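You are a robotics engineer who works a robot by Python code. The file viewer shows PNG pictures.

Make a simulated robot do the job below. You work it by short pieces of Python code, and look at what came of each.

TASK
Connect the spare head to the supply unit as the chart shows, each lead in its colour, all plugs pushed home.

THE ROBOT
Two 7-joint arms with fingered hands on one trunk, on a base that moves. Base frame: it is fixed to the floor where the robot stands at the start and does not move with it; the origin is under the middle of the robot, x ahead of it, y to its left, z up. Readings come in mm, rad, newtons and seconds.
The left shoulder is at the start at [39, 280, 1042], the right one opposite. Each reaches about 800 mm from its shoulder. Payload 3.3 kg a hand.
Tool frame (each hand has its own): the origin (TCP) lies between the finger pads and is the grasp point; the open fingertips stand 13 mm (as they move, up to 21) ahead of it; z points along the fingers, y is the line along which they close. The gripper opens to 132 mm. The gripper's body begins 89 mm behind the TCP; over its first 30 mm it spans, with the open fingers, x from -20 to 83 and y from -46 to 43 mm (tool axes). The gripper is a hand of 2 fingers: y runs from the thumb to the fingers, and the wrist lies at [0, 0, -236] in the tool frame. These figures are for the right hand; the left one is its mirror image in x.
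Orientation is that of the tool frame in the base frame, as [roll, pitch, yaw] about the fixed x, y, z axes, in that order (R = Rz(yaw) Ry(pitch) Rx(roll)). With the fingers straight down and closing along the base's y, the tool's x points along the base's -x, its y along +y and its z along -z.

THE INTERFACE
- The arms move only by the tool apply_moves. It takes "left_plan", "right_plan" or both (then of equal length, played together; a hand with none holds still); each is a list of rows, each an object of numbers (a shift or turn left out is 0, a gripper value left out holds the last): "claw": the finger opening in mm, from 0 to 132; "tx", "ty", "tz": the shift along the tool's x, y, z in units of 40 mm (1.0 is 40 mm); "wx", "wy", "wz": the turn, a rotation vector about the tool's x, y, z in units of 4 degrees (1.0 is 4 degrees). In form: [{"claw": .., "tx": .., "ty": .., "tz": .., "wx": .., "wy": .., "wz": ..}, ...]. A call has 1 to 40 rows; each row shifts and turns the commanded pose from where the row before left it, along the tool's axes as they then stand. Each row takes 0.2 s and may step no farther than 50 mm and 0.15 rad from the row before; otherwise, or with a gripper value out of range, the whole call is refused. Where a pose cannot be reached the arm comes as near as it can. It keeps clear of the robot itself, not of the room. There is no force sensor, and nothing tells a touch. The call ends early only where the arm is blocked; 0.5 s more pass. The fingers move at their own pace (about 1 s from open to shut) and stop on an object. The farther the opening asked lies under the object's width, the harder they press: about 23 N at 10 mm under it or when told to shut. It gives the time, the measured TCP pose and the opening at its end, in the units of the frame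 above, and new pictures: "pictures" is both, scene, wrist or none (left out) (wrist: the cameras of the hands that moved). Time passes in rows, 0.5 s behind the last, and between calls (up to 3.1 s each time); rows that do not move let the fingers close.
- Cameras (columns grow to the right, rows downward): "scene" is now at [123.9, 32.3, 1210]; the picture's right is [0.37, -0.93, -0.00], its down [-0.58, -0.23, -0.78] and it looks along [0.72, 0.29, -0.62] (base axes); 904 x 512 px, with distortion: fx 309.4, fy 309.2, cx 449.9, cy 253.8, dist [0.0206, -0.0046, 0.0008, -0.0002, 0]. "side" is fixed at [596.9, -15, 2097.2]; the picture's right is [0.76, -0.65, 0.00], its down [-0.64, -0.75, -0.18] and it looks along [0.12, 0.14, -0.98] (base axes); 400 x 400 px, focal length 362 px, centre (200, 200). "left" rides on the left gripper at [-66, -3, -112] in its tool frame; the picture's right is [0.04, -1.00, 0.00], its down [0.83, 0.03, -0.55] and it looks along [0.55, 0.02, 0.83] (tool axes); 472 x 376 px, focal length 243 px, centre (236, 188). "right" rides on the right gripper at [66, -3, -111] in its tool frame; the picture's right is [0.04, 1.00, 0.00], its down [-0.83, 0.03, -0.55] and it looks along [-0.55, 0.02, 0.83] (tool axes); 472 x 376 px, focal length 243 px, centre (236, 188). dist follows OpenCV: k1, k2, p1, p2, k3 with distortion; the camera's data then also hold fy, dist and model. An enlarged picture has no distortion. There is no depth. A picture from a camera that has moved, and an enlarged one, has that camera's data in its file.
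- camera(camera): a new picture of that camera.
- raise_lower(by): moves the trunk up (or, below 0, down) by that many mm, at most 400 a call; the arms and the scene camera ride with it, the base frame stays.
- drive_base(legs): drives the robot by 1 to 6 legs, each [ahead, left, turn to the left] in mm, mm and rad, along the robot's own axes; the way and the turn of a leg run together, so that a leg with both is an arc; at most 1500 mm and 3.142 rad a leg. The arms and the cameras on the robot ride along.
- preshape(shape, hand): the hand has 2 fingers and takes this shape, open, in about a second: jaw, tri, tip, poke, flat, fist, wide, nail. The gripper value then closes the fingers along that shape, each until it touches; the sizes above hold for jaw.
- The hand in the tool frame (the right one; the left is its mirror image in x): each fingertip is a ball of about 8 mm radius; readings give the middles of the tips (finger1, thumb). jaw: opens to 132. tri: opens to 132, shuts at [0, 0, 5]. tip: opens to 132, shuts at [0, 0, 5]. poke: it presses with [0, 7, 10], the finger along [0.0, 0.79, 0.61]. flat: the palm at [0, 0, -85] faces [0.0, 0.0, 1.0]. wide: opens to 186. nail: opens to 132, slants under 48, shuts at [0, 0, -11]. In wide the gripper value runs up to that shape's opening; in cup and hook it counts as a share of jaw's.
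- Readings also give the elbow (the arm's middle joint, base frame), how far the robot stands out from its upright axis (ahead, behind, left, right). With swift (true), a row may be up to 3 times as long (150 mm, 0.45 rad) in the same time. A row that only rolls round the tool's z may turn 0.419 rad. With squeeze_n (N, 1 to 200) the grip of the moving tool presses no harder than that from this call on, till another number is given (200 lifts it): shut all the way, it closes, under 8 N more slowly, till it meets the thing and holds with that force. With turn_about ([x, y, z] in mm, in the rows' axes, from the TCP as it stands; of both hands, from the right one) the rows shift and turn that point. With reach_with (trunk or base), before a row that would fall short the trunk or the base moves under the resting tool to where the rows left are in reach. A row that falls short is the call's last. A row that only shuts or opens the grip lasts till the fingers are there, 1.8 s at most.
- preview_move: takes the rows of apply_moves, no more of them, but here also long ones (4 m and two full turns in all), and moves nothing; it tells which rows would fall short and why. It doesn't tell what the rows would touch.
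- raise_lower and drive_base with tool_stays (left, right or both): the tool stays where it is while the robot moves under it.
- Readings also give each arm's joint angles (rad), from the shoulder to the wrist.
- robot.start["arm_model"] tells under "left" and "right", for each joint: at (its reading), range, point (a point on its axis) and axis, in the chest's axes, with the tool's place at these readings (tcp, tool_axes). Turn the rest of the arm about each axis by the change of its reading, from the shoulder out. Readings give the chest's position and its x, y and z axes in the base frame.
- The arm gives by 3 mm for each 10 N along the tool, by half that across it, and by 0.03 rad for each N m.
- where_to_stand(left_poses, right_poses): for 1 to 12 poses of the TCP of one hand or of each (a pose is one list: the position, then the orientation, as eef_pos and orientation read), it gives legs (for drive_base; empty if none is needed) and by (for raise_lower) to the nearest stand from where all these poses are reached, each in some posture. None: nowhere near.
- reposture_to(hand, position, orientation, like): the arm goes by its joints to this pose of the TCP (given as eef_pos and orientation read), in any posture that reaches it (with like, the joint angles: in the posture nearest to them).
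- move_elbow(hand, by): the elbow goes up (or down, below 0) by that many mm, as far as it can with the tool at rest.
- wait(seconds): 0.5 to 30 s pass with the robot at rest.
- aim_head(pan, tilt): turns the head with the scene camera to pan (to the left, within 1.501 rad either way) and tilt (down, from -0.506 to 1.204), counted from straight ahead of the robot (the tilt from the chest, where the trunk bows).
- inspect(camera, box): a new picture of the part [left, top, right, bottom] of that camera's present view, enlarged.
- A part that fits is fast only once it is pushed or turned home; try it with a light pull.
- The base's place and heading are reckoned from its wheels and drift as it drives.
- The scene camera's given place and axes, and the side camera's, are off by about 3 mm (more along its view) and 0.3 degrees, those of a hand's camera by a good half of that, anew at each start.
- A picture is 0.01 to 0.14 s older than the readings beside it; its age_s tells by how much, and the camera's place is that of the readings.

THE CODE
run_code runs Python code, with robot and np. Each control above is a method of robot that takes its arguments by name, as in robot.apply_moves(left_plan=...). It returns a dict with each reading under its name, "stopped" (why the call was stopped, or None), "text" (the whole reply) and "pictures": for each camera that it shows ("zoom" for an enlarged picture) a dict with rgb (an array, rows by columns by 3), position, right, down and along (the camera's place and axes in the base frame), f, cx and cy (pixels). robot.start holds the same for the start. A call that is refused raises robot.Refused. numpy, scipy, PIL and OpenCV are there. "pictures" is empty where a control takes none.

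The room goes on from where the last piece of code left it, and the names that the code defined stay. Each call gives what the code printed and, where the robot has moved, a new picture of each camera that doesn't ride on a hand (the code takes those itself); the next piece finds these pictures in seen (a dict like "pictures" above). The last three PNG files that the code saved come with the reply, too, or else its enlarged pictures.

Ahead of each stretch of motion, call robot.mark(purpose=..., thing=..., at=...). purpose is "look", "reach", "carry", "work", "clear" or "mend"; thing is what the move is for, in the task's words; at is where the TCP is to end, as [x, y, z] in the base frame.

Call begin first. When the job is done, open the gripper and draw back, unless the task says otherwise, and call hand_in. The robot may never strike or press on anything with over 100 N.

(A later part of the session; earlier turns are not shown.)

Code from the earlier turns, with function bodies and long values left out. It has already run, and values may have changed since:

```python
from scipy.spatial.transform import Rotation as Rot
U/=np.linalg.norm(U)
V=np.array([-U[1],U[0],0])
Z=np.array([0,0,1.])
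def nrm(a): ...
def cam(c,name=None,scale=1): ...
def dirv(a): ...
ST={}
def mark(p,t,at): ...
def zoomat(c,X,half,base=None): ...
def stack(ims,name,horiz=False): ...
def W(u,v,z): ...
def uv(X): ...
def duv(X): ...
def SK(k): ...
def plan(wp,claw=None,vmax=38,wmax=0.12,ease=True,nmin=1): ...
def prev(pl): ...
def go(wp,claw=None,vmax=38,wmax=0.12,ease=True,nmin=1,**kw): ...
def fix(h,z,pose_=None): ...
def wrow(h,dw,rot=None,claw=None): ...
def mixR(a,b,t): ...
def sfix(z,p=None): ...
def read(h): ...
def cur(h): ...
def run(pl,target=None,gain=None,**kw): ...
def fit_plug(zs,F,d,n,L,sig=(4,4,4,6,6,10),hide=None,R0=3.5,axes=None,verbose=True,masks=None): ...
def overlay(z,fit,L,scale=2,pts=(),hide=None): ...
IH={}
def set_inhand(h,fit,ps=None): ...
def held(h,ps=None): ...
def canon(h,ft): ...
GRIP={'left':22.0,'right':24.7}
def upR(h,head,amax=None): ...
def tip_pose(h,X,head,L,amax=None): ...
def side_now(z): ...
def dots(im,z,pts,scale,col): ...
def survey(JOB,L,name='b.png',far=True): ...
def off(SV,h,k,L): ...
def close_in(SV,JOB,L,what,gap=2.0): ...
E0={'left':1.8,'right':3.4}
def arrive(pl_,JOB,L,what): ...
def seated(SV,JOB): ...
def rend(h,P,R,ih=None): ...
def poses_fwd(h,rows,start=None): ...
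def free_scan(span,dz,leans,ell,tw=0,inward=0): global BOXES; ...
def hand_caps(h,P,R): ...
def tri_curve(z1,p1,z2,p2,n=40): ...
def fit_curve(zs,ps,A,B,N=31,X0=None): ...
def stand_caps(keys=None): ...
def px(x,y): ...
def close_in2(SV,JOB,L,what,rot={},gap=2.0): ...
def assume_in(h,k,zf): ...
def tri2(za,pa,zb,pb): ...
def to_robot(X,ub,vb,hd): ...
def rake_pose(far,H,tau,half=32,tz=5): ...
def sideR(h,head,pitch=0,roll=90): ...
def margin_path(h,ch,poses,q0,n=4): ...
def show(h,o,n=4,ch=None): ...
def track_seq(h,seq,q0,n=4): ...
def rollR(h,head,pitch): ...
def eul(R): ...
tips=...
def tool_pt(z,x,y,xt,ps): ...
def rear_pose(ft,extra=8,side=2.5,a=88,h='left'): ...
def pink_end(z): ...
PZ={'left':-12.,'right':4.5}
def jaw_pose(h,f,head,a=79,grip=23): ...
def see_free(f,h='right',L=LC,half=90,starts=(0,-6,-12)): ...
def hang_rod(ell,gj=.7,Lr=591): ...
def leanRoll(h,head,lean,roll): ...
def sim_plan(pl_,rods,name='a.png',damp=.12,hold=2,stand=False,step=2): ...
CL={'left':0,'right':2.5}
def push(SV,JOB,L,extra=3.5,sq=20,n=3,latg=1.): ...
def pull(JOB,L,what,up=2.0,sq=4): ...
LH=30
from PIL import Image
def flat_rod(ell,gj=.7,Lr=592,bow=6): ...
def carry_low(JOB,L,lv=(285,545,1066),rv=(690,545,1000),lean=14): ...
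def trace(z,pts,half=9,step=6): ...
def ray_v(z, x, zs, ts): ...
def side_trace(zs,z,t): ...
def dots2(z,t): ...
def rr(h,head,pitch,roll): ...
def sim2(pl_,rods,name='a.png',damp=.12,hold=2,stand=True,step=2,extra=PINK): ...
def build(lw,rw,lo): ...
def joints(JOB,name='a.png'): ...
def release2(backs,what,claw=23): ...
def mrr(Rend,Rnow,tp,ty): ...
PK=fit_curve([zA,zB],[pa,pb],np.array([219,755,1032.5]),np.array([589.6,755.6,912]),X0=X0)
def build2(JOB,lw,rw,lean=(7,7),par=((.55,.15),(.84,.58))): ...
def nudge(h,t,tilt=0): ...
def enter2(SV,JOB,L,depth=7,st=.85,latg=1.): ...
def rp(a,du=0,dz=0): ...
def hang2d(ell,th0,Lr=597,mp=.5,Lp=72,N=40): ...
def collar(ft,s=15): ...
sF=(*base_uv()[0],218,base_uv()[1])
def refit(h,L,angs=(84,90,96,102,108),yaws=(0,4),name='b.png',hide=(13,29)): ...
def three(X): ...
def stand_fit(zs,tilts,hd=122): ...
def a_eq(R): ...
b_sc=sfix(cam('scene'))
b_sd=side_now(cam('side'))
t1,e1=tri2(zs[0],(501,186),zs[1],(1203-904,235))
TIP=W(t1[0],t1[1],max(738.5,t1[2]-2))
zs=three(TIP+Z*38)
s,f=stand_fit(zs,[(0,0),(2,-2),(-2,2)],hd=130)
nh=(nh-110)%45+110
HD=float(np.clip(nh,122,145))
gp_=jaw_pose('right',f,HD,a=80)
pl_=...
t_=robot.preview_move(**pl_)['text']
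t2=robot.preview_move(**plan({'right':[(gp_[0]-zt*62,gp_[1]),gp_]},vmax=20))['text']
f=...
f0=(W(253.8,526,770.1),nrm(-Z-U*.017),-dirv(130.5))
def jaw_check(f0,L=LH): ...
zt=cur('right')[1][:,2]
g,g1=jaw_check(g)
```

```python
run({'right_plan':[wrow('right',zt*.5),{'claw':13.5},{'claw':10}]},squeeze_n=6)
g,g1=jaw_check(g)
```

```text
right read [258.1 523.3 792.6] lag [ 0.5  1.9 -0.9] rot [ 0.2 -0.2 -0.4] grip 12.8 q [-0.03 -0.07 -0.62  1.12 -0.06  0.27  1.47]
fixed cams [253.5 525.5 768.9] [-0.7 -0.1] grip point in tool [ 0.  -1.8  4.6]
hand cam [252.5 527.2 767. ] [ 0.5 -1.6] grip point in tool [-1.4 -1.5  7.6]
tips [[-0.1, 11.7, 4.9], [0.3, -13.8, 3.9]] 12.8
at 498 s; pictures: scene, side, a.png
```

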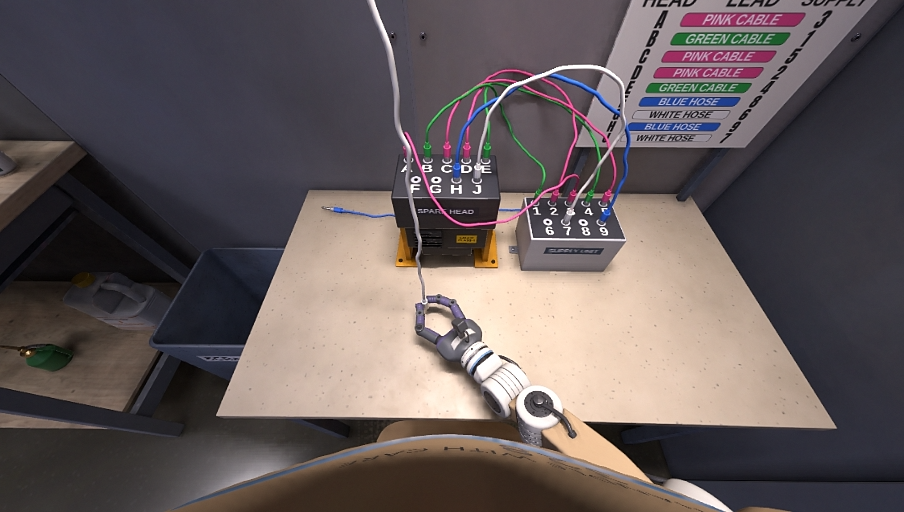

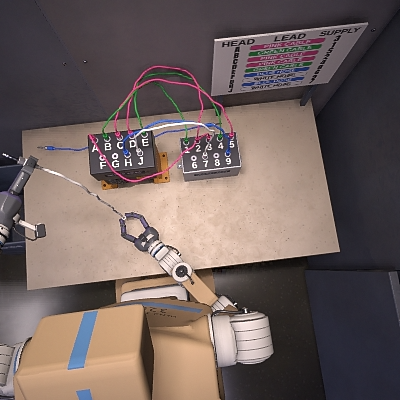

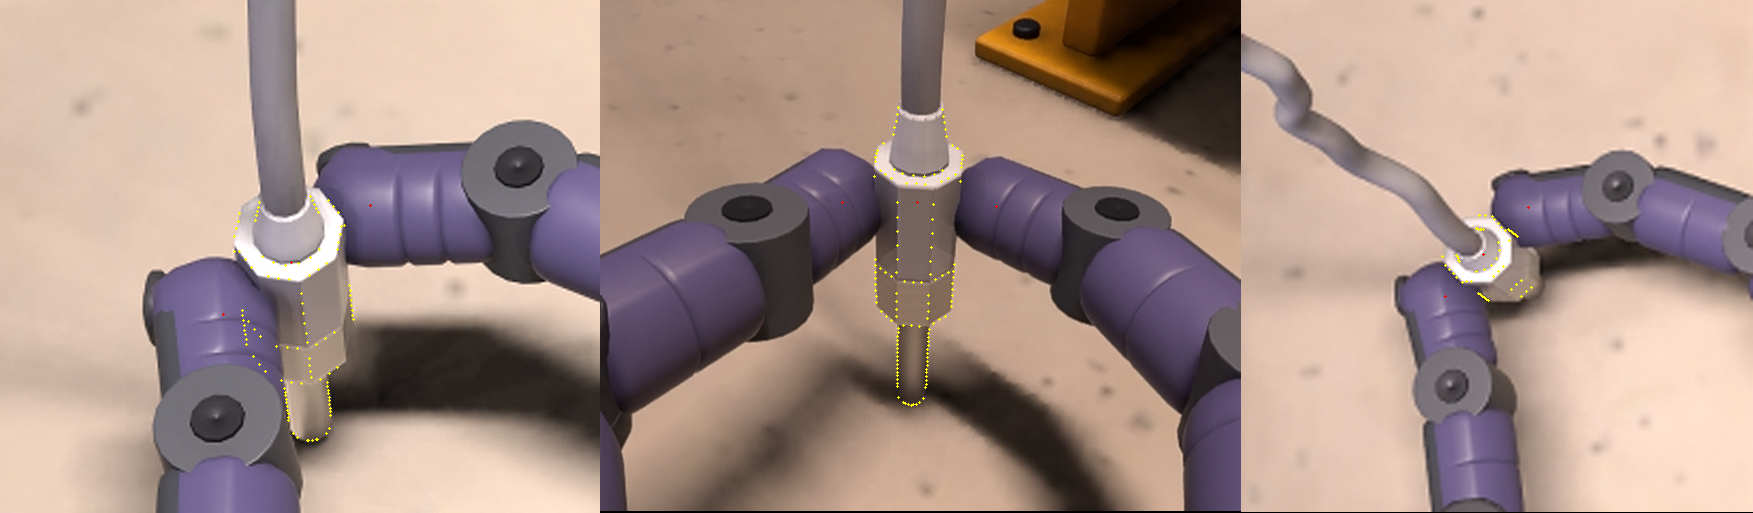

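```python
import inspect as _i
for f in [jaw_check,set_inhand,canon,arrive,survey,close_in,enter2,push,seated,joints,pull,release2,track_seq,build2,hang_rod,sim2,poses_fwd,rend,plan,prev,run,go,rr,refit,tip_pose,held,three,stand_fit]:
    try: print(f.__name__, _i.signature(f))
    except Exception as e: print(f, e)
print(read('left')); print(read('right')); print(IH); print(GRIP,PZ,CL,E0)
print(g)
```

```text
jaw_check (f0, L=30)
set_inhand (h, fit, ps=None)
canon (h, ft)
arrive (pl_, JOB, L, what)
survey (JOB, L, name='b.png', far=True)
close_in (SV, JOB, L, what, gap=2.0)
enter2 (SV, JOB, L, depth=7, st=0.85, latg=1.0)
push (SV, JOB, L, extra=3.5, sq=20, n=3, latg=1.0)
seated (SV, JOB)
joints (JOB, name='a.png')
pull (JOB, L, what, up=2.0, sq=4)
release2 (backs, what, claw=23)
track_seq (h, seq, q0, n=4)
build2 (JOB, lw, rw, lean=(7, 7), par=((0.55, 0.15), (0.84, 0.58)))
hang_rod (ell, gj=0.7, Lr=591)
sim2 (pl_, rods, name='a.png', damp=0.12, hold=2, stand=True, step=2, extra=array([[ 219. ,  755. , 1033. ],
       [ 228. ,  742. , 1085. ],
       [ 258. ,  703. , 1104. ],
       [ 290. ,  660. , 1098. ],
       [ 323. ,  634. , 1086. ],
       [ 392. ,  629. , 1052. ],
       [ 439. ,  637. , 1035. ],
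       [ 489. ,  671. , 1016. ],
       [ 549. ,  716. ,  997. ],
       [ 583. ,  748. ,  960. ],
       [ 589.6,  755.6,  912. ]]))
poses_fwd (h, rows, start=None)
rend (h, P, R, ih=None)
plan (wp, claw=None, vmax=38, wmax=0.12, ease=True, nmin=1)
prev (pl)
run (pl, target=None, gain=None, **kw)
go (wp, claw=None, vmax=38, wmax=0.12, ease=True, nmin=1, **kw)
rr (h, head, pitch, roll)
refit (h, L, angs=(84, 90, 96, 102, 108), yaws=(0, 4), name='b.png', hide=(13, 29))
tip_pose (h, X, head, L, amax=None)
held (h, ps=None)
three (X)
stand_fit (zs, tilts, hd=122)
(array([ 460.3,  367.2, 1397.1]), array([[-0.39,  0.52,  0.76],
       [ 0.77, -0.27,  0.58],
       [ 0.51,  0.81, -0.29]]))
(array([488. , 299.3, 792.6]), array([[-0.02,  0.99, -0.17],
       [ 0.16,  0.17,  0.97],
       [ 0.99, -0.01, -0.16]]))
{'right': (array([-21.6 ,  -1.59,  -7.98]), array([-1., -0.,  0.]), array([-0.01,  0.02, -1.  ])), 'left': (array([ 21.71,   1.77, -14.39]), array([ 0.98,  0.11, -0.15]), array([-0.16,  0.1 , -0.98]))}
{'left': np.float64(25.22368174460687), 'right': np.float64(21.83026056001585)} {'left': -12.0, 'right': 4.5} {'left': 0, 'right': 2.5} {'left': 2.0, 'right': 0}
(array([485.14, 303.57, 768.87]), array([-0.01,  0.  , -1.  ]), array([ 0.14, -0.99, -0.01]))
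at 498 s; pictures: none, as the robot has not moved
```

```python
mark('reach','white hose G-6',read('right')[0])
run({'right_plan':[{'claw':6}]},squeeze_n=13)
b_sc=cam('scene'); b_sd=cam('side')
g2,g3=jaw_check(g)
```

```text
right read [258.2 523.2 792.5] lag [ 0.6  1.8 -1. ] rot [ 0.2 -0.2 -0.3] grip 11.8 q [-0.03 -0.07 -0.62  1.12 -0.06  0.27  1.47]
fixed cams [253.9 525.5 769.1] [-0.6 -0. ] grip point in tool [ 0.3 -1.5  4.4]
hand cam [253.  527.1 767. ] [ 0.6 -1.7] grip point in tool [-1.4 -1.1  7.4]
tips [[0.0, 12.0, 4.4], [0.3, -12.3, 4.2]] 11.8
at 499 s; pictures: scene, side, a.png
```

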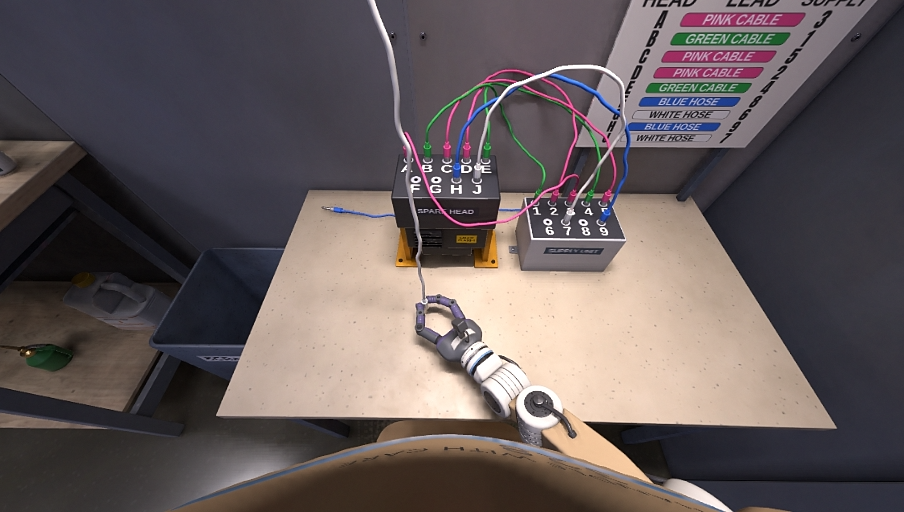

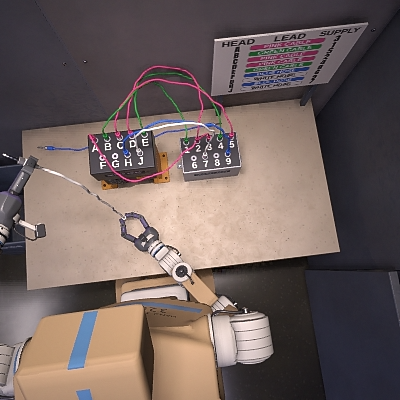

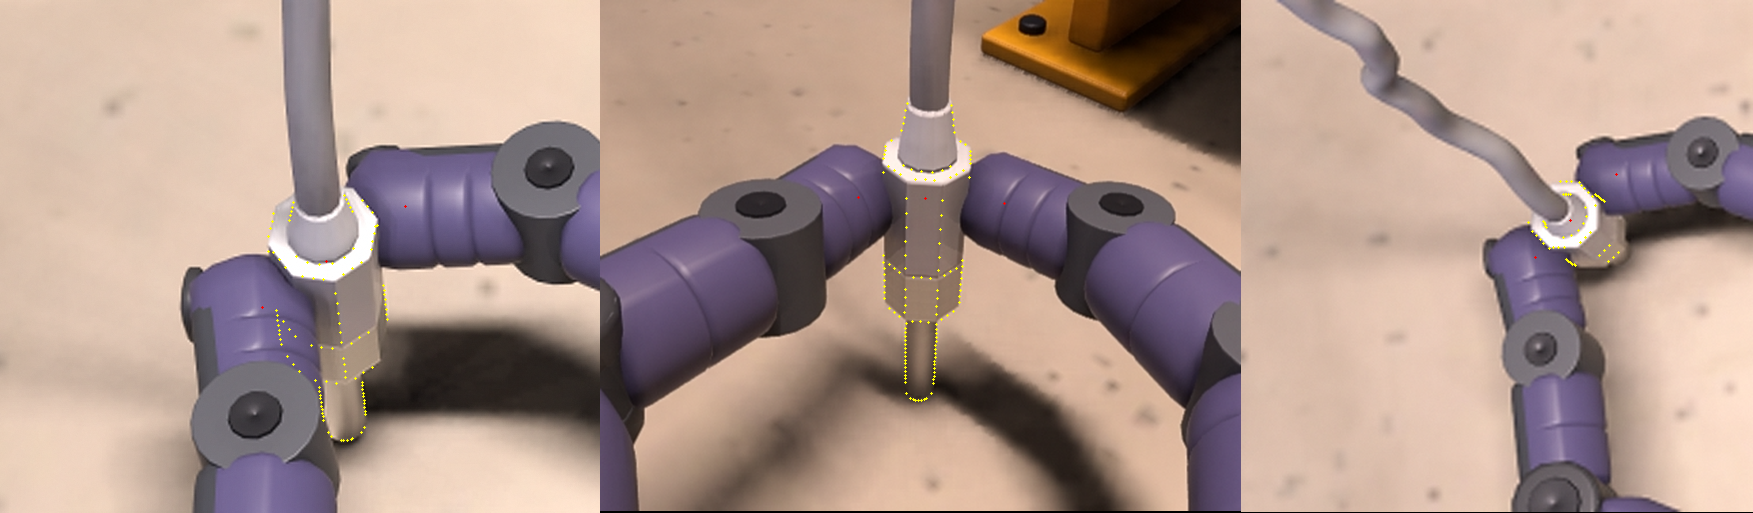

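```python
set_inhand('right',canon('right',g2),read('right')); print(IH['right'],GRIP)
JOB={'left':('G',66),'right':('6',90)}
hvL=tip_pose('left',SK('G')+Z*24,66,LH); hvR=tip_pose('right',SK('6')+Z*24,90,LH)
print(uv(hvL[0]),uv(hvR[0]), duv(hvL[1][:,2]), duv(hvR[1][:,2]))
wp={'left':[(W(212,590,1372),rr('left',68,17,-12)),(W(235,630,1300),rr('left',68,16,25)),(W(262,675,1215),rr('left',67,10,65)),(W(277,692,1135),upR('left',66)),hvL],
    'right':[(W(300,528,835),upR('right',122)),(W(385,545,885),upR('right',110)),(W(470,575,925),upR('right',98)),(W(522,632,945),upR('right',91)),hvR]}
pl_=plan(wp,vmax=30); prev(pl_)
rods=[hang_rod(e) for e in (120,170)]
outs=sim2(pl_,rods,extra=PK)
```

```text
right in hand: face [-22.4  -1.6   8.3] a 80.3 yaw -0.0 | grip 22.7 behind face, e -0.1
(array([-22.4 ,  -1.56,   8.27]), array([-0.99, -0.  ,  0.17]), array([-0.17, -0.03, -0.99])) {'left': np.float64(25.22368174460687), 'right': np.float64(21.83026056001585)}
[ 285.2   710.88 1066.56] [531.14 691.24 947.47] [0.39 0.92 0.03] [ 0.    0.99 -0.17]
rows 24 | left hand would fall short: row 8, 9, 10 (row 8: joint 5, 7 at its end (1 is at the shoulder); short by 8.0 mm and 0.052 rad; another posture of the arm reaches the last pose; with reach_with the robot looks for a place from which the rows are in reach)
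left fingertips at the last pose, as now bent (base frame): [[591.0, 452.0, 1064.0], [605.0, 431.0, 1067.0]]
right fingertips at the last pose, as now bent (base frame): [[821.0, 303.0, 948.0], [799.0, 316.0, 948.0]]
120 twist 89 mid [[266, 524, 1107], [374, 507, 1134], [457, 542, 1158], [510, 619, 1178], [525, 693, 1190], [510, 712, 1221], [447, 879, 1108]] 
   over pink [(10, 328, 269), (12, 456, 236), (14, 274, 192), (16, 526, 192), (18, 539, 197), (20, 539, 197), (22, 549, 67), (24, 526, -29), (26, 526, -29)]
170 twist 67 mid [[265, 523, 1108], [370, 514, 1139], [447, 537, 1169], [493, 575, 1202], [507, 615, 1230], [486, 644, 1245], [471, 698, 1237]] 
   over pink [(10, 328, 281), (12, 398, 299), (14, 443, 290), (16, 456, 280), (18, 469, 266), (20, 469, 253), (22, 491, 223), (24, 526, 176), (26, 526, 176)]
at 499 s; pictures: scene, side, a.png
```

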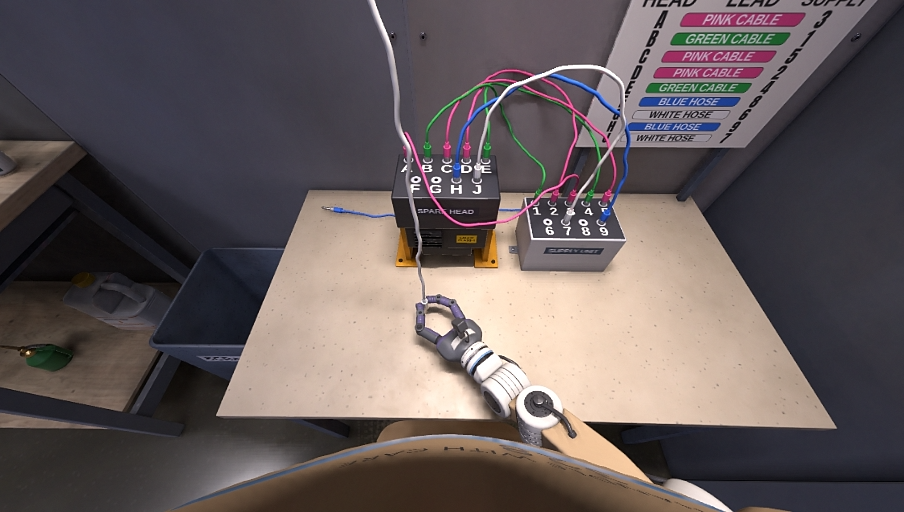

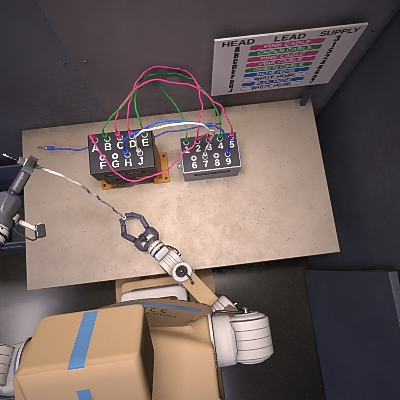

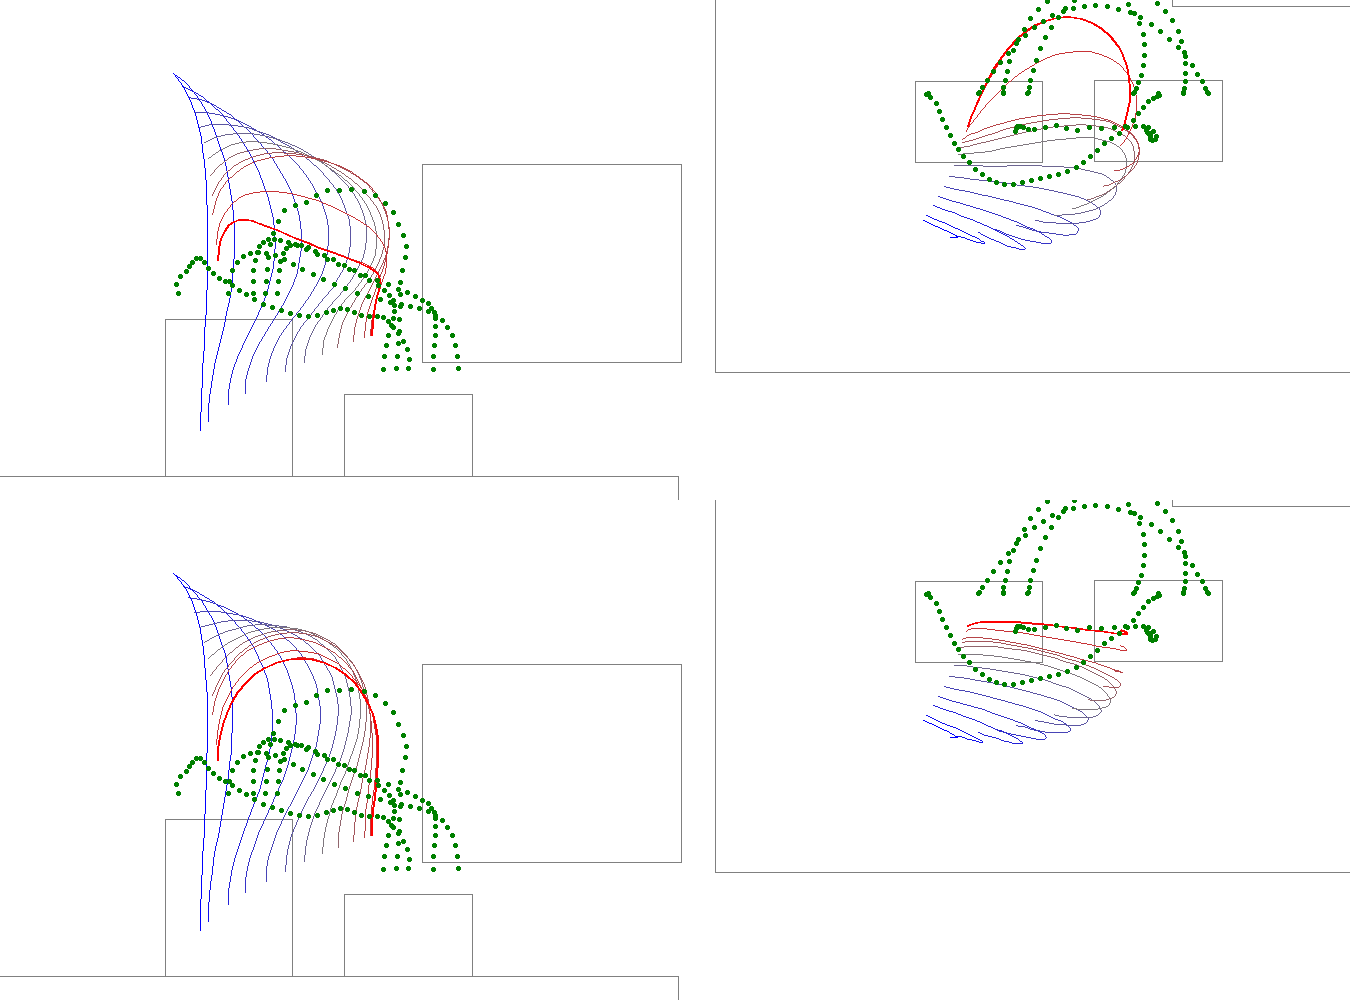

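```python
def mk(lw):
    return {'left':lw+[hvL],
    'right':[(W(300,528,835),upR('right',122)),(W(385,545,885),upR('right',110)),(W(470,575,925),upR('right',98)),(W(522,632,945),upR('right',91)),hvR]}
c1=[(W(205,600,1360),rr('left',68,18,-20)),(W(220,650,1285),rr('left',69,19,10)),(W(250,690,1205),rr('left',68,15,48)),(W(280,706,1135),rr('left',66,6,80))]
c2=[(W(200,610,1350),rr('left',68,20,-20)),(W(210,665,1275),rr('left',70,22,10)),(W(245,700,1195),rr('left',68,17,48)),(W(280,708,1130),rr('left',66,8,80))]
for c in (c1,c2):
    pl_=plan(mk(c),vmax=30); prev(pl_)
    track_seq('left',[(sF,p) for p in [cur('left')]+c+[hvL]],ST['left_joint angles'])
```

```text
rows 22 | every row is in reach
left fingertips at the last pose, as now bent (base frame): [[591.0, 451.0, 1064.0], [605.0, 431.0, 1067.0]]
right fingertips at the last pose, as now bent (base frame): [[821.0, 303.0, 948.0], [800.0, 316.0, 948.0]]
   0 [ 200.  568. 1398.] [ 2.63  0.62 -1.63  2.17 -1.14 -0.22  2.35] m 0.30 e 0.0 elbow [-108.  276. 1479.]
   1 [ 205.  600. 1360.] [ 2.52  0.6  -1.7   2.15 -1.06 -0.34  2.5 ] m 0.34 e 0.0 elbow [-103.  303. 1465.]
   2 [ 220.  650. 1285.] [ 2.15  0.54 -1.6   2.07 -1.07 -0.61  2.87] m 0.14 e 0.2 elbow [ -89.  372. 1400.]
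   3 [ 250.  690. 1205.] [ 1.32  0.46 -1.02  1.95 -0.87 -1.03  2.7 ] m 0.10 e 0.4 elbow [ -69.  413. 1202.]
   4 [ 280.  706. 1135.] [ 1.04  0.43 -1.33  1.83  0.31 -0.86  2.34] m 0.43 e 0.0 elbow [ -59.  386. 1124.]
   5 [ 285.  711. 1067.] [ 0.82  0.32 -1.39  1.57  0.67 -0.5   2.37] m 0.63 e 0.0 elbow [ -27.  356. 1067.]
rows 22 | every row is in reach
left fingertips at the last pose, as now bent (base frame): [[591.0, 451.0, 1064.0], [605.0, 431.0, 1066.0]]
right fingertips at the last pose, as now bent (base frame): [[821.0, 303.0, 948.0], [800.0, 316.0, 948.0]]
   0 [ 200.  568. 1398.] [ 2.63  0.62 -1.63  2.17 -1.14 -0.22  2.35] m 0.30 e 0.0 elbow [-108.  276. 1479.]
   1 [ 200.  610. 1350.] [ 2.49  0.61 -1.72  2.12 -1.04 -0.32  2.45] m 0.35 e 0.0 elbow [-105.  308. 1459.]
   2 [ 210.  665. 1275.] [ 2.16  0.55 -1.66  2.   -1.02 -0.54  2.82] m 0.18 e 0.1 elbow [ -89.  370. 1403.]
   3 [ 245.  700. 1195.] [ 1.36  0.48 -1.08  1.9  -0.85 -0.97  2.72] m 0.14 e 0.2 elbow [ -74.  413. 1213.]
   4 [ 280.  708. 1130.] [ 1.06  0.44 -1.31  1.82  0.22 -0.88  2.4 ] m 0.38 e 0.0 elbow [ -60.  389. 1128.]
   5 [ 285.  711. 1067.] [ 0.83  0.32 -1.4   1.57  0.68 -0.5   2.38] m 0.62 e 0.0 elbow [ -27.  357. 1068.]
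at 499 s; pictures: scene, side
```

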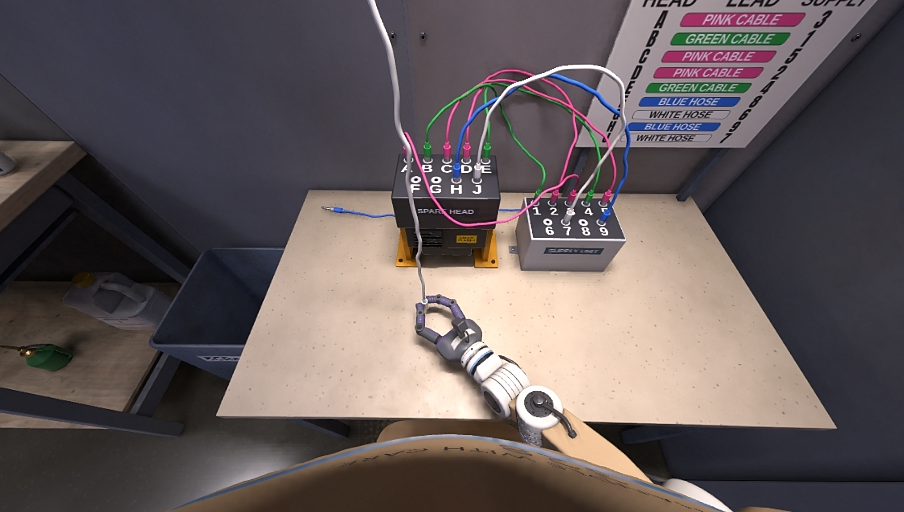

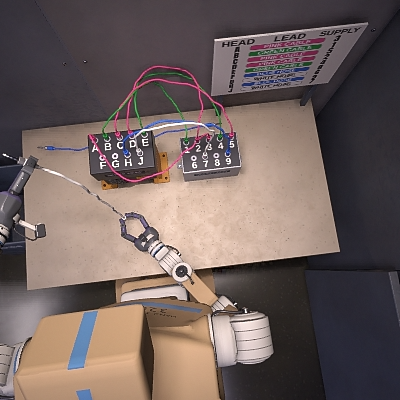

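```python
pl_=plan(mk(c2),vmax=27); prev(pl_)
rods=[hang_rod(e) for e in (135,160)]
outs=sim2(pl_,rods,extra=PK)
Image.open('a.png').size
b=sfix(cam('scene')); z=zoomat('scene',W(380,660,1000),130,b); Image.fromarray(np.array(z['rgb']).astype(np.uint8)).save('b.png')
```

```text
rows 22 | every row is in reach
left fingertips at the last pose, as now bent (base frame): [[591.0, 451.0, 1064.0], [605.0, 431.0, 1066.0]]
right fingertips at the last pose, as now bent (base frame): [[821.0, 303.0, 948.0], [800.0, 316.0, 948.0]]
135 twist 66 mid [[265, 524, 1107], [397, 512, 1134], [479, 594, 1163], [519, 682, 1175], [537, 715, 1205], [500, 712, 1233], [479, 701, 1233]] 
   over pink [(8, 283, 213), (10, 480, 187), (12, 513, 182), (14, 526, 197), (16, 549, 199), (18, 549, 198), (20, 539, 203), (22, 526, 193), (24, 526, 193)]
160 twist 66 mid [[265, 523, 1107], [395, 515, 1138], [472, 575, 1175], [511, 630, 1204], [524, 666, 1231], [490, 694, 1240], [473, 699, 1236]] 
   over pink [(8, 283, 216), (10, 267, 183), (12, 480, 228), (14, 491, 235), (16, 501, 245), (18, 513, 243), (20, 513, 221), (22, 526, 181), (24, 526, 181)]
at 499 s; pictures: scene, side, a.png, b.png
```

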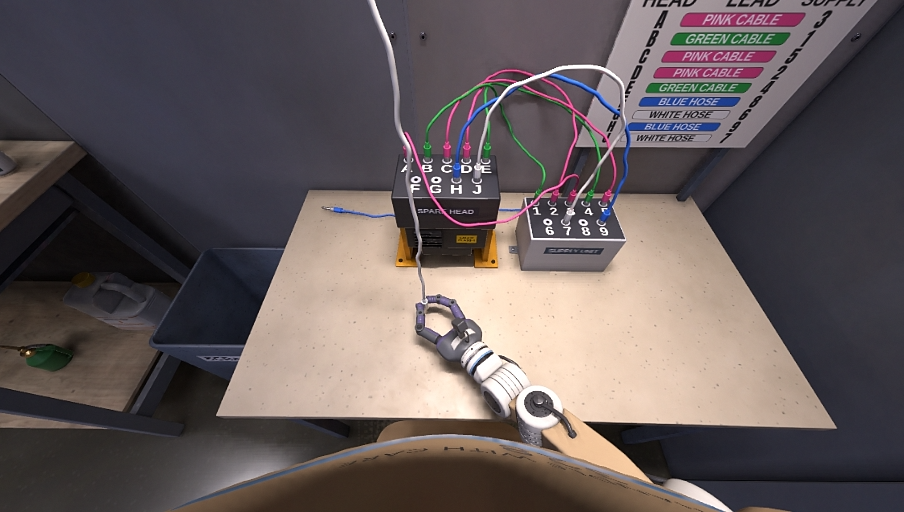

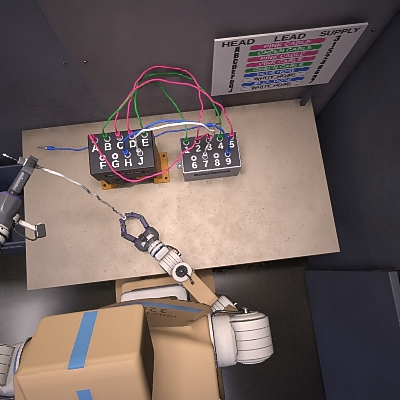

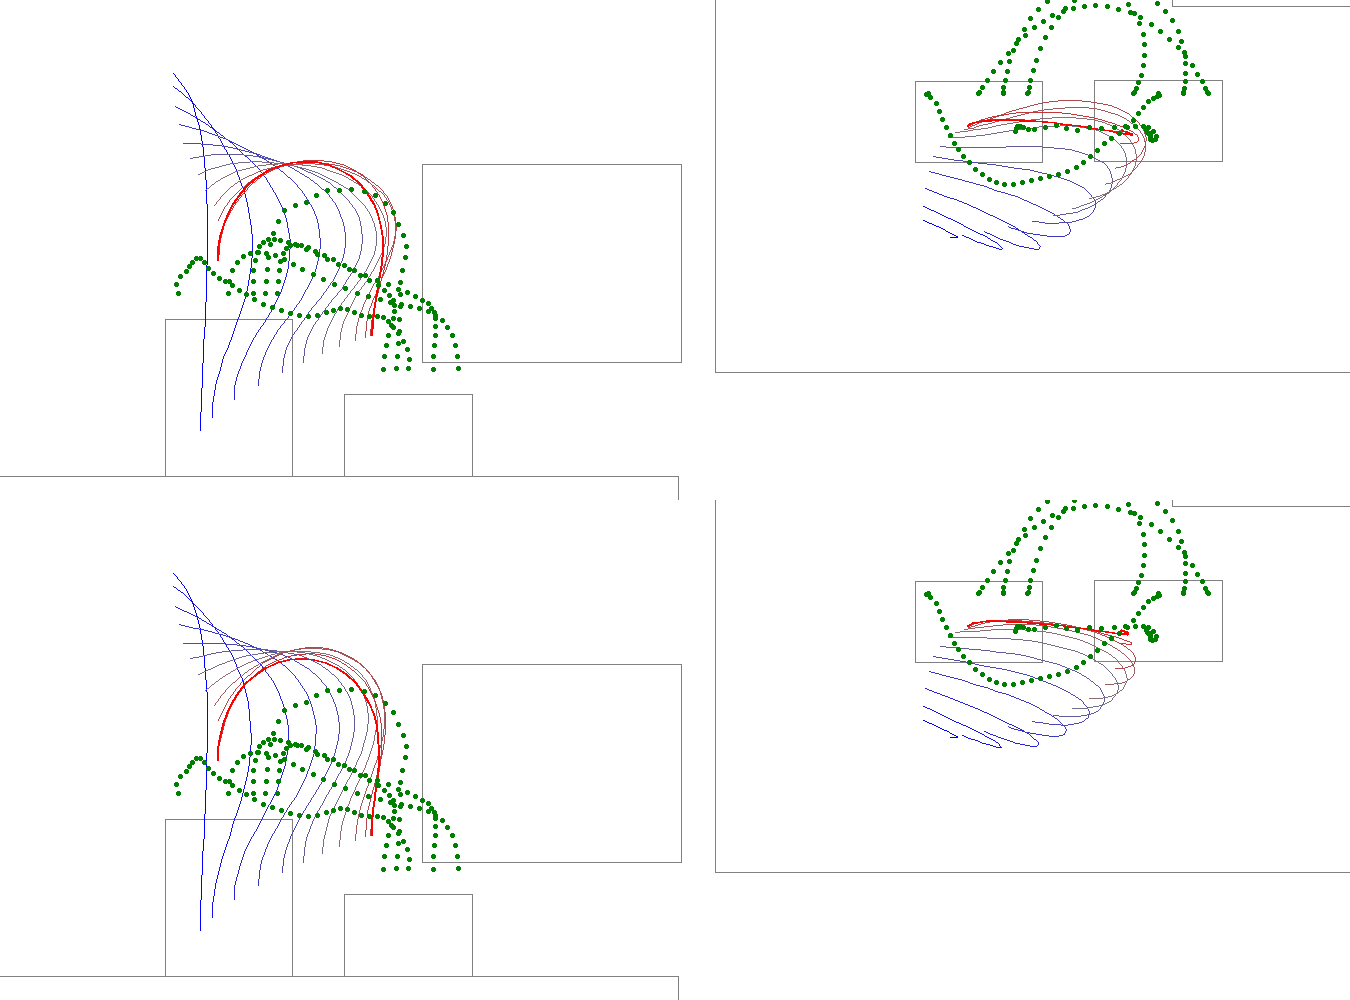

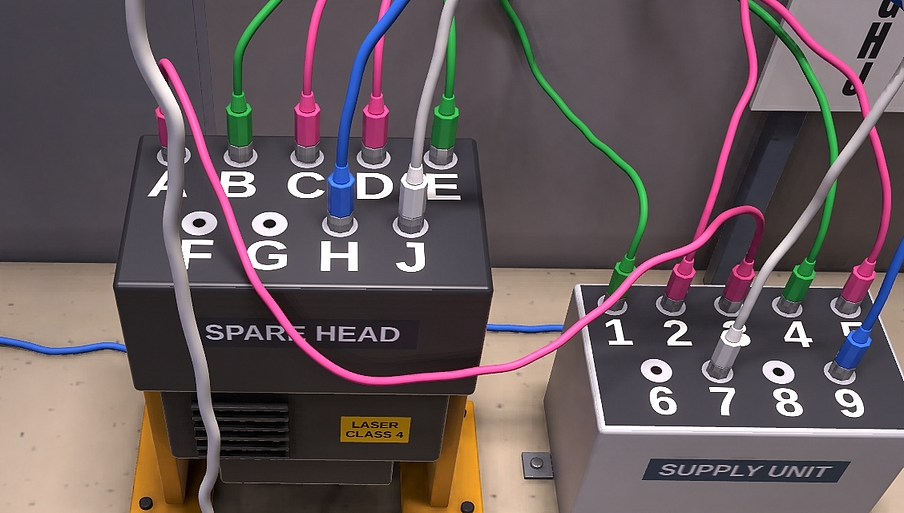

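```python
GRIP['right']=22.7
SV=arrive(pl_,JOB,LH,'white hose G-6')
```

```text
left read [ 285.8  712.5 1064.9] lag [ 0.7  1.6 -1.7] rot [-0.  -0.1  0.2] grip 8.3 q [ 0.99  0.33 -1.66  1.55  0.81 -0.59  2.52]
right read [531.5 690.3 947.8] lag [ 0.4 -0.9  0.3] rot [ 0.2 -0.1 -0. ] grip 11.9 q [ 0.04 -0.04 -0.24  1.7   0.27 -0.32  1.49]
left in hand: face [ 20.9   3.  -17.5] a 107.9 yaw 6.7 | grip 21.8 behind face, e 1.3
   scores [0.34, 0.36, 0.34, 0.44, 0.35] roll -10  world tilt (u,v) [ -6.7 -14.1]
right in hand: face [-22.7  -1.5   9.2] a 79.2 yaw -0.6 | grip 23.2 behind face, e 0.4
   scores [0.77, 0.77, 0.59, 0.76, 0.76] roll -2  world tilt (u,v) [-0.5  1.2]
left dh [ 0.3 -2.8  2.2] | hand tip [-5.3 -4.1 21.9] face z 50.3 tilt [ -8.2 -16.4] | all tip [-5.9 -5.5 24.1] face z 52.8 tilt [ -7.4 -14.9]
left in hand: face [ 18.5   2.9 -20.6] a 109.0 yaw 7.0 | grip 20.5 behind face, e -2.0
right dh [ 0.1 -0.3 -0.2] | hand tip [-0.1  1.1 24.2] face z 54.2 tilt [-0.6  1.3] | all tip [ 0.   0.5 24.9] face z 54.9 tilt [-0.5  1.4]
right in hand: face [-22.   -1.6   8.6] a 79.1 yaw -0.6 | grip 22.3 behind face, e -0.2
at 505 s; pictures: scene, side, b.png
```

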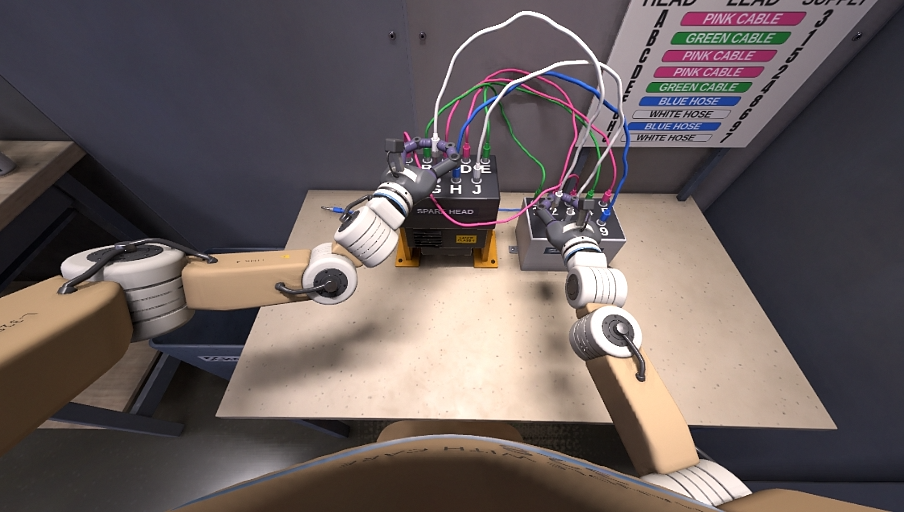

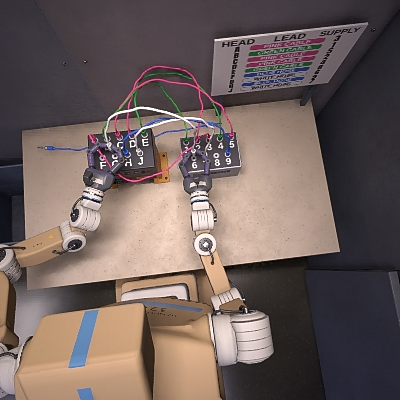

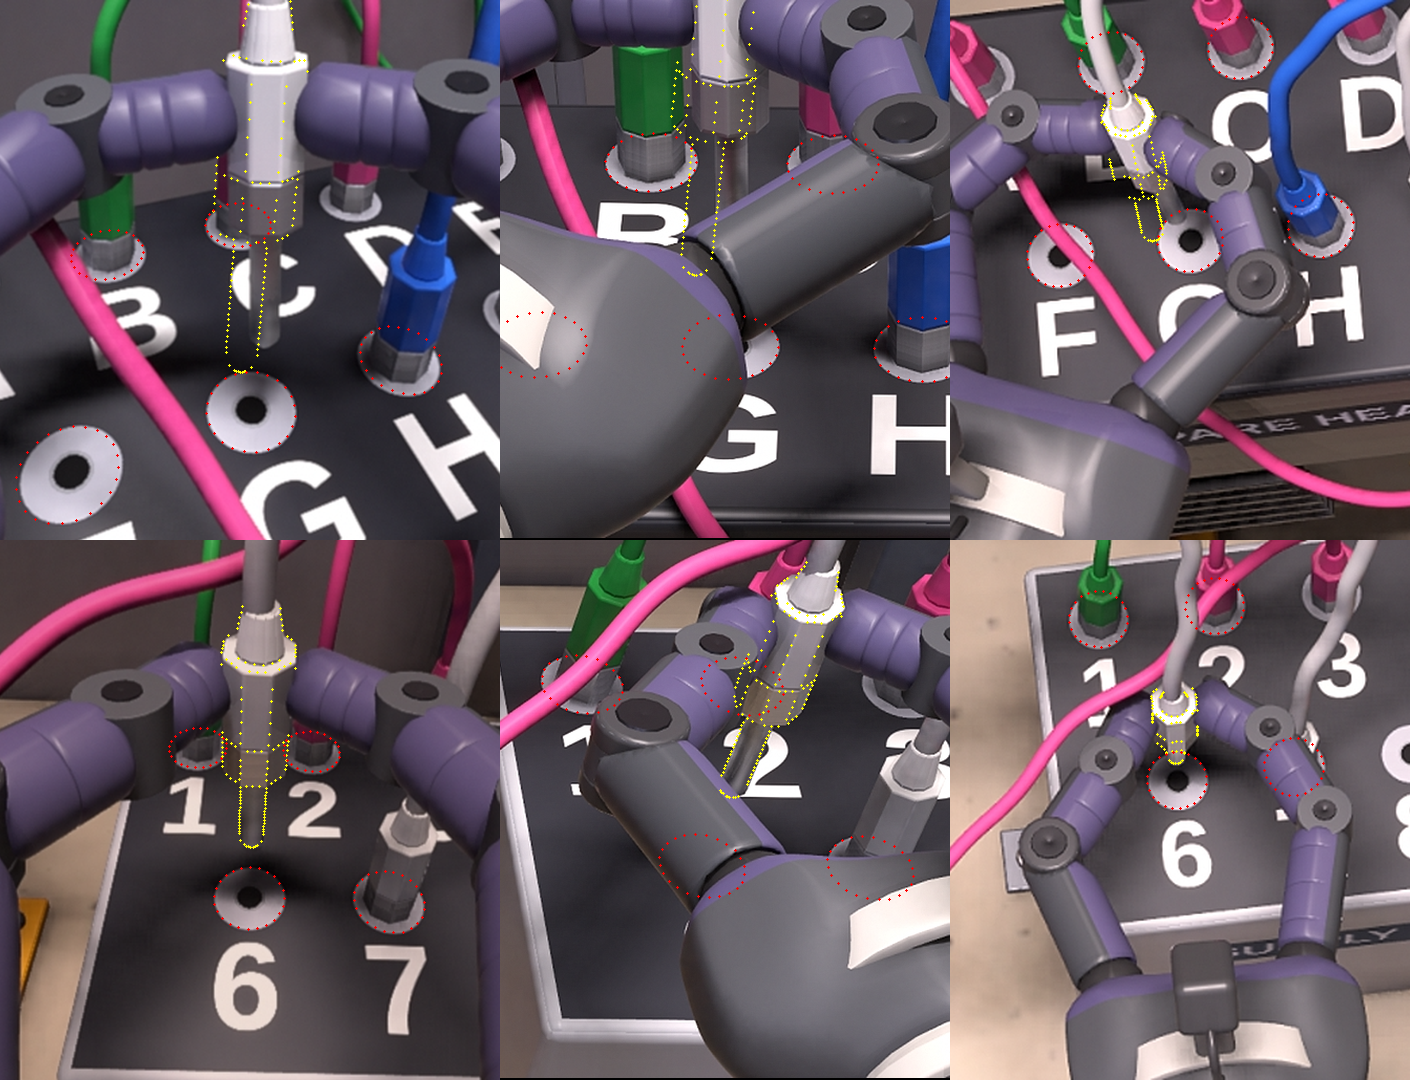

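```python
refit('left',LH,angs=(86,92,98,104),yaws=(2,6,10),name='c.png')
SV=survey(JOB,LH)
```

```text
[(86, 0.66), (86, 0.67), (86, 0.35), (92, 0.73), (92, 0.73), (92, 0.33), (98, 0.73), (98, 0.73), (98, 0.34), (104, 0.73), (104, 0.73), (104, 0.36)]
left in hand: face [ 21.2   0.5 -15.6] a 101.9 yaw 3.0 | grip 21.5 behind face, e 0.9
left dh [ 0.3 -2.8  2.1] | hand tip [ 1.8  0.4 21.2] face z 50.7 tilt [ -1.  -10.4] | all tip [ 1.5 -0.2 22.2] face z 51.8 tilt [-0.7 -9.9]
left in hand: face [ 20.1   0.5 -16.6] a 101.4 yaw 2.9 | grip 20.6 behind face, e -0.5
right dh [ 0.1 -0.3 -0.2] | hand tip [-0.2  0.9 24.5] face z 54.4 tilt [-0.7  1.5] | all tip [-0.1  0.4 25. ] face z 55.0 tilt [-0.6  1.3]
right in hand: face [-21.9  -1.7   8.5] a 79.1 yaw -0.7 | grip 22.3 behind face, e -0.2
at 505 s; pictures: c.png, b.png
```

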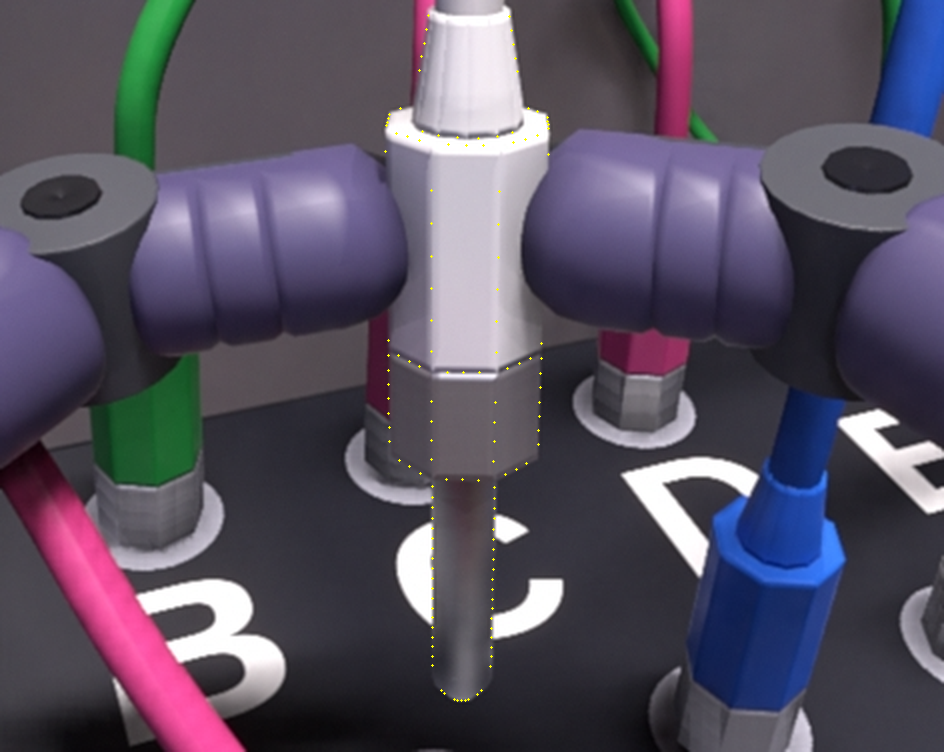

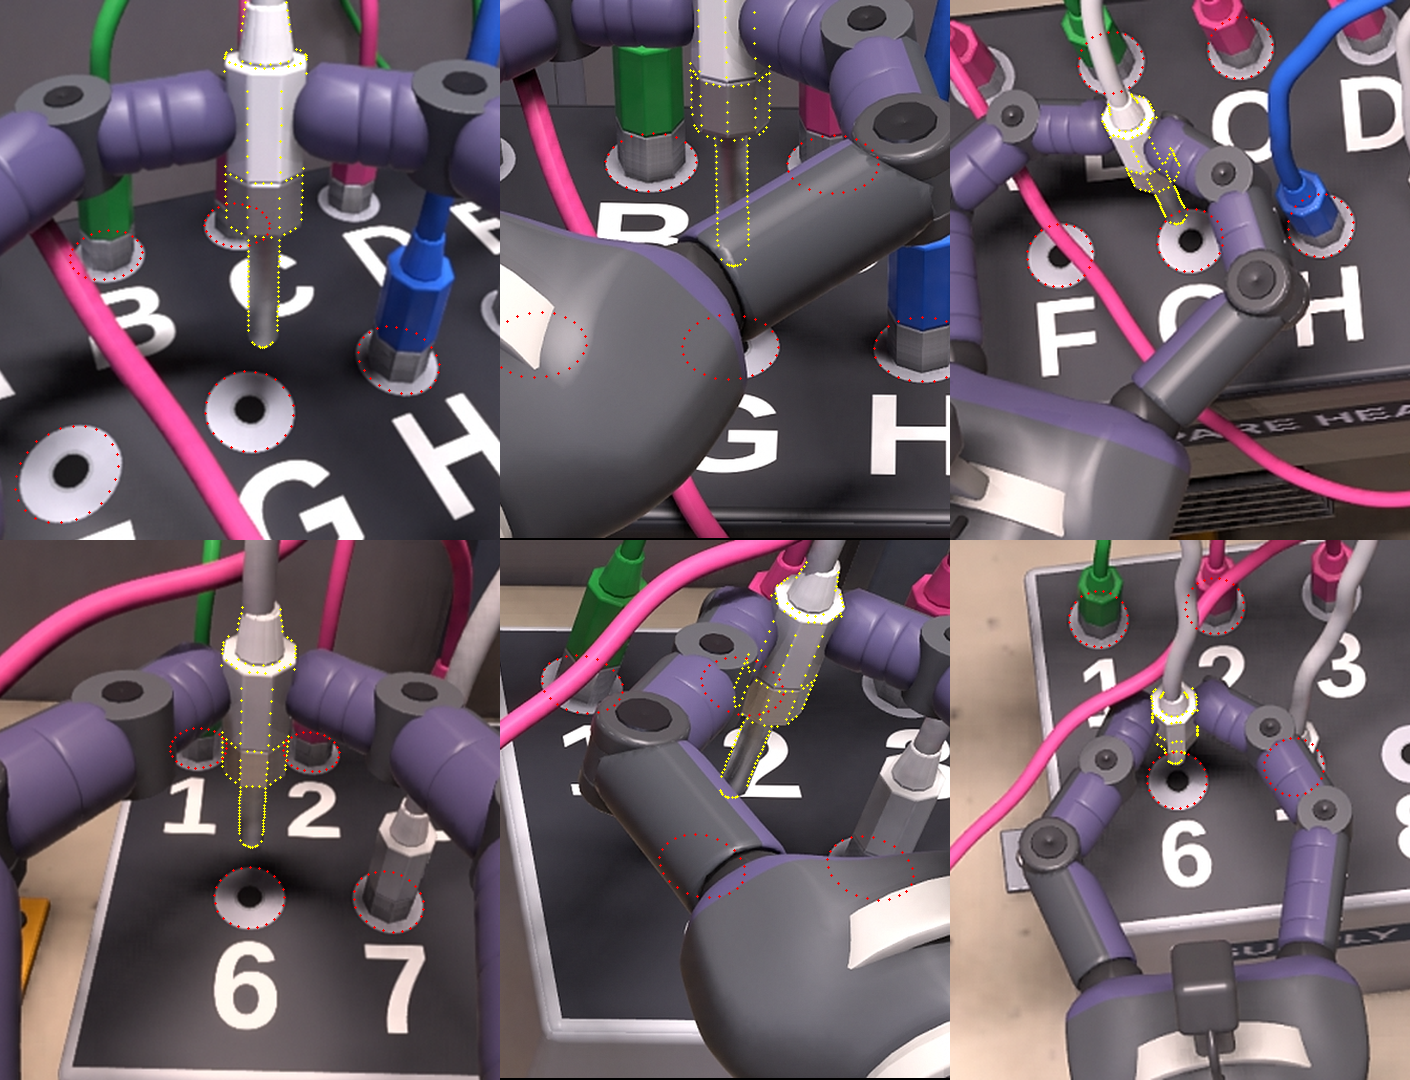

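```python
def close_in2(SV,JOB,L,what,gap=2.0,rot={}):
    wp={}
    for h,(k,hd) in JOB.items():
        P,R=cur(h); dlt=off(SV,h,k,L)[0]+Z*gap; lat=dlt-Z*dlt[2]
        tip=P+R@(IH[h][0]+IH[h][1]*L); ax=np.cross(Z,dirv(hd)); a=np.radians(rot.get(h,0))
        Q=lambda f: Rot.from_rotvec(ax*a*f).as_matrix()
        wp[h]=[(tip+Q(.8)@(P-tip)+lat+Z*dlt[2]*.6,Q(.8)@R),(tip+Q(1)@(P-tip)+dlt,Q(1)@R)]
    mark('work',what,list(wp.values())[0][-1][0]-Z*(L+gap))
    go(wp,vmax=9); return survey(JOB,L)
SV=close_in2(SV,JOB,LH,'white hose G-6',rot={'left':-4})
```

```text
left read [ 283.6  710.5 1046. ] lag [ 0.9  0.9 -0.5] rot [-0.   0.  -0.2] grip 8.3 q [ 0.92  0.29 -1.69  1.43  0.91 -0.46  2.52]
right read [532.3 690.9 924.6] lag [ 0.8  0.1 -0.1] rot [ 0.2 -0.  -0. ] grip 11.9 q [ 0.04 -0.04 -0.23  1.62  0.26 -0.24  1.51]
left dh [ 0.2 -2.3  1.3] | hand tip [0.9 1.6 1.8] face z 31.6 tilt [ 0.5 -6.4] | all tip [0.4 0.6 2.9] face z 32.7 tilt [ 0.7 -6.1]
left in hand: face [ 19.9   0.6 -16.7] a 101.2 yaw 3.1 | grip 20.5 behind face, e -0.7
right dh [ 1.  -0.5  0.3] | hand tip [-0.   1.8  0.7] face z 30.6 tilt [-0.5  1.6] | all tip [-0.   1.5  1. ] face z 31.0 tilt [-0.4  1.7]
right in hand: face [-22.2  -1.6   8.7] a 78.9 yaw -0.5 | grip 22.6 behind face, e -0.2
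at 506 s; pictures: scene, side, b.png
```

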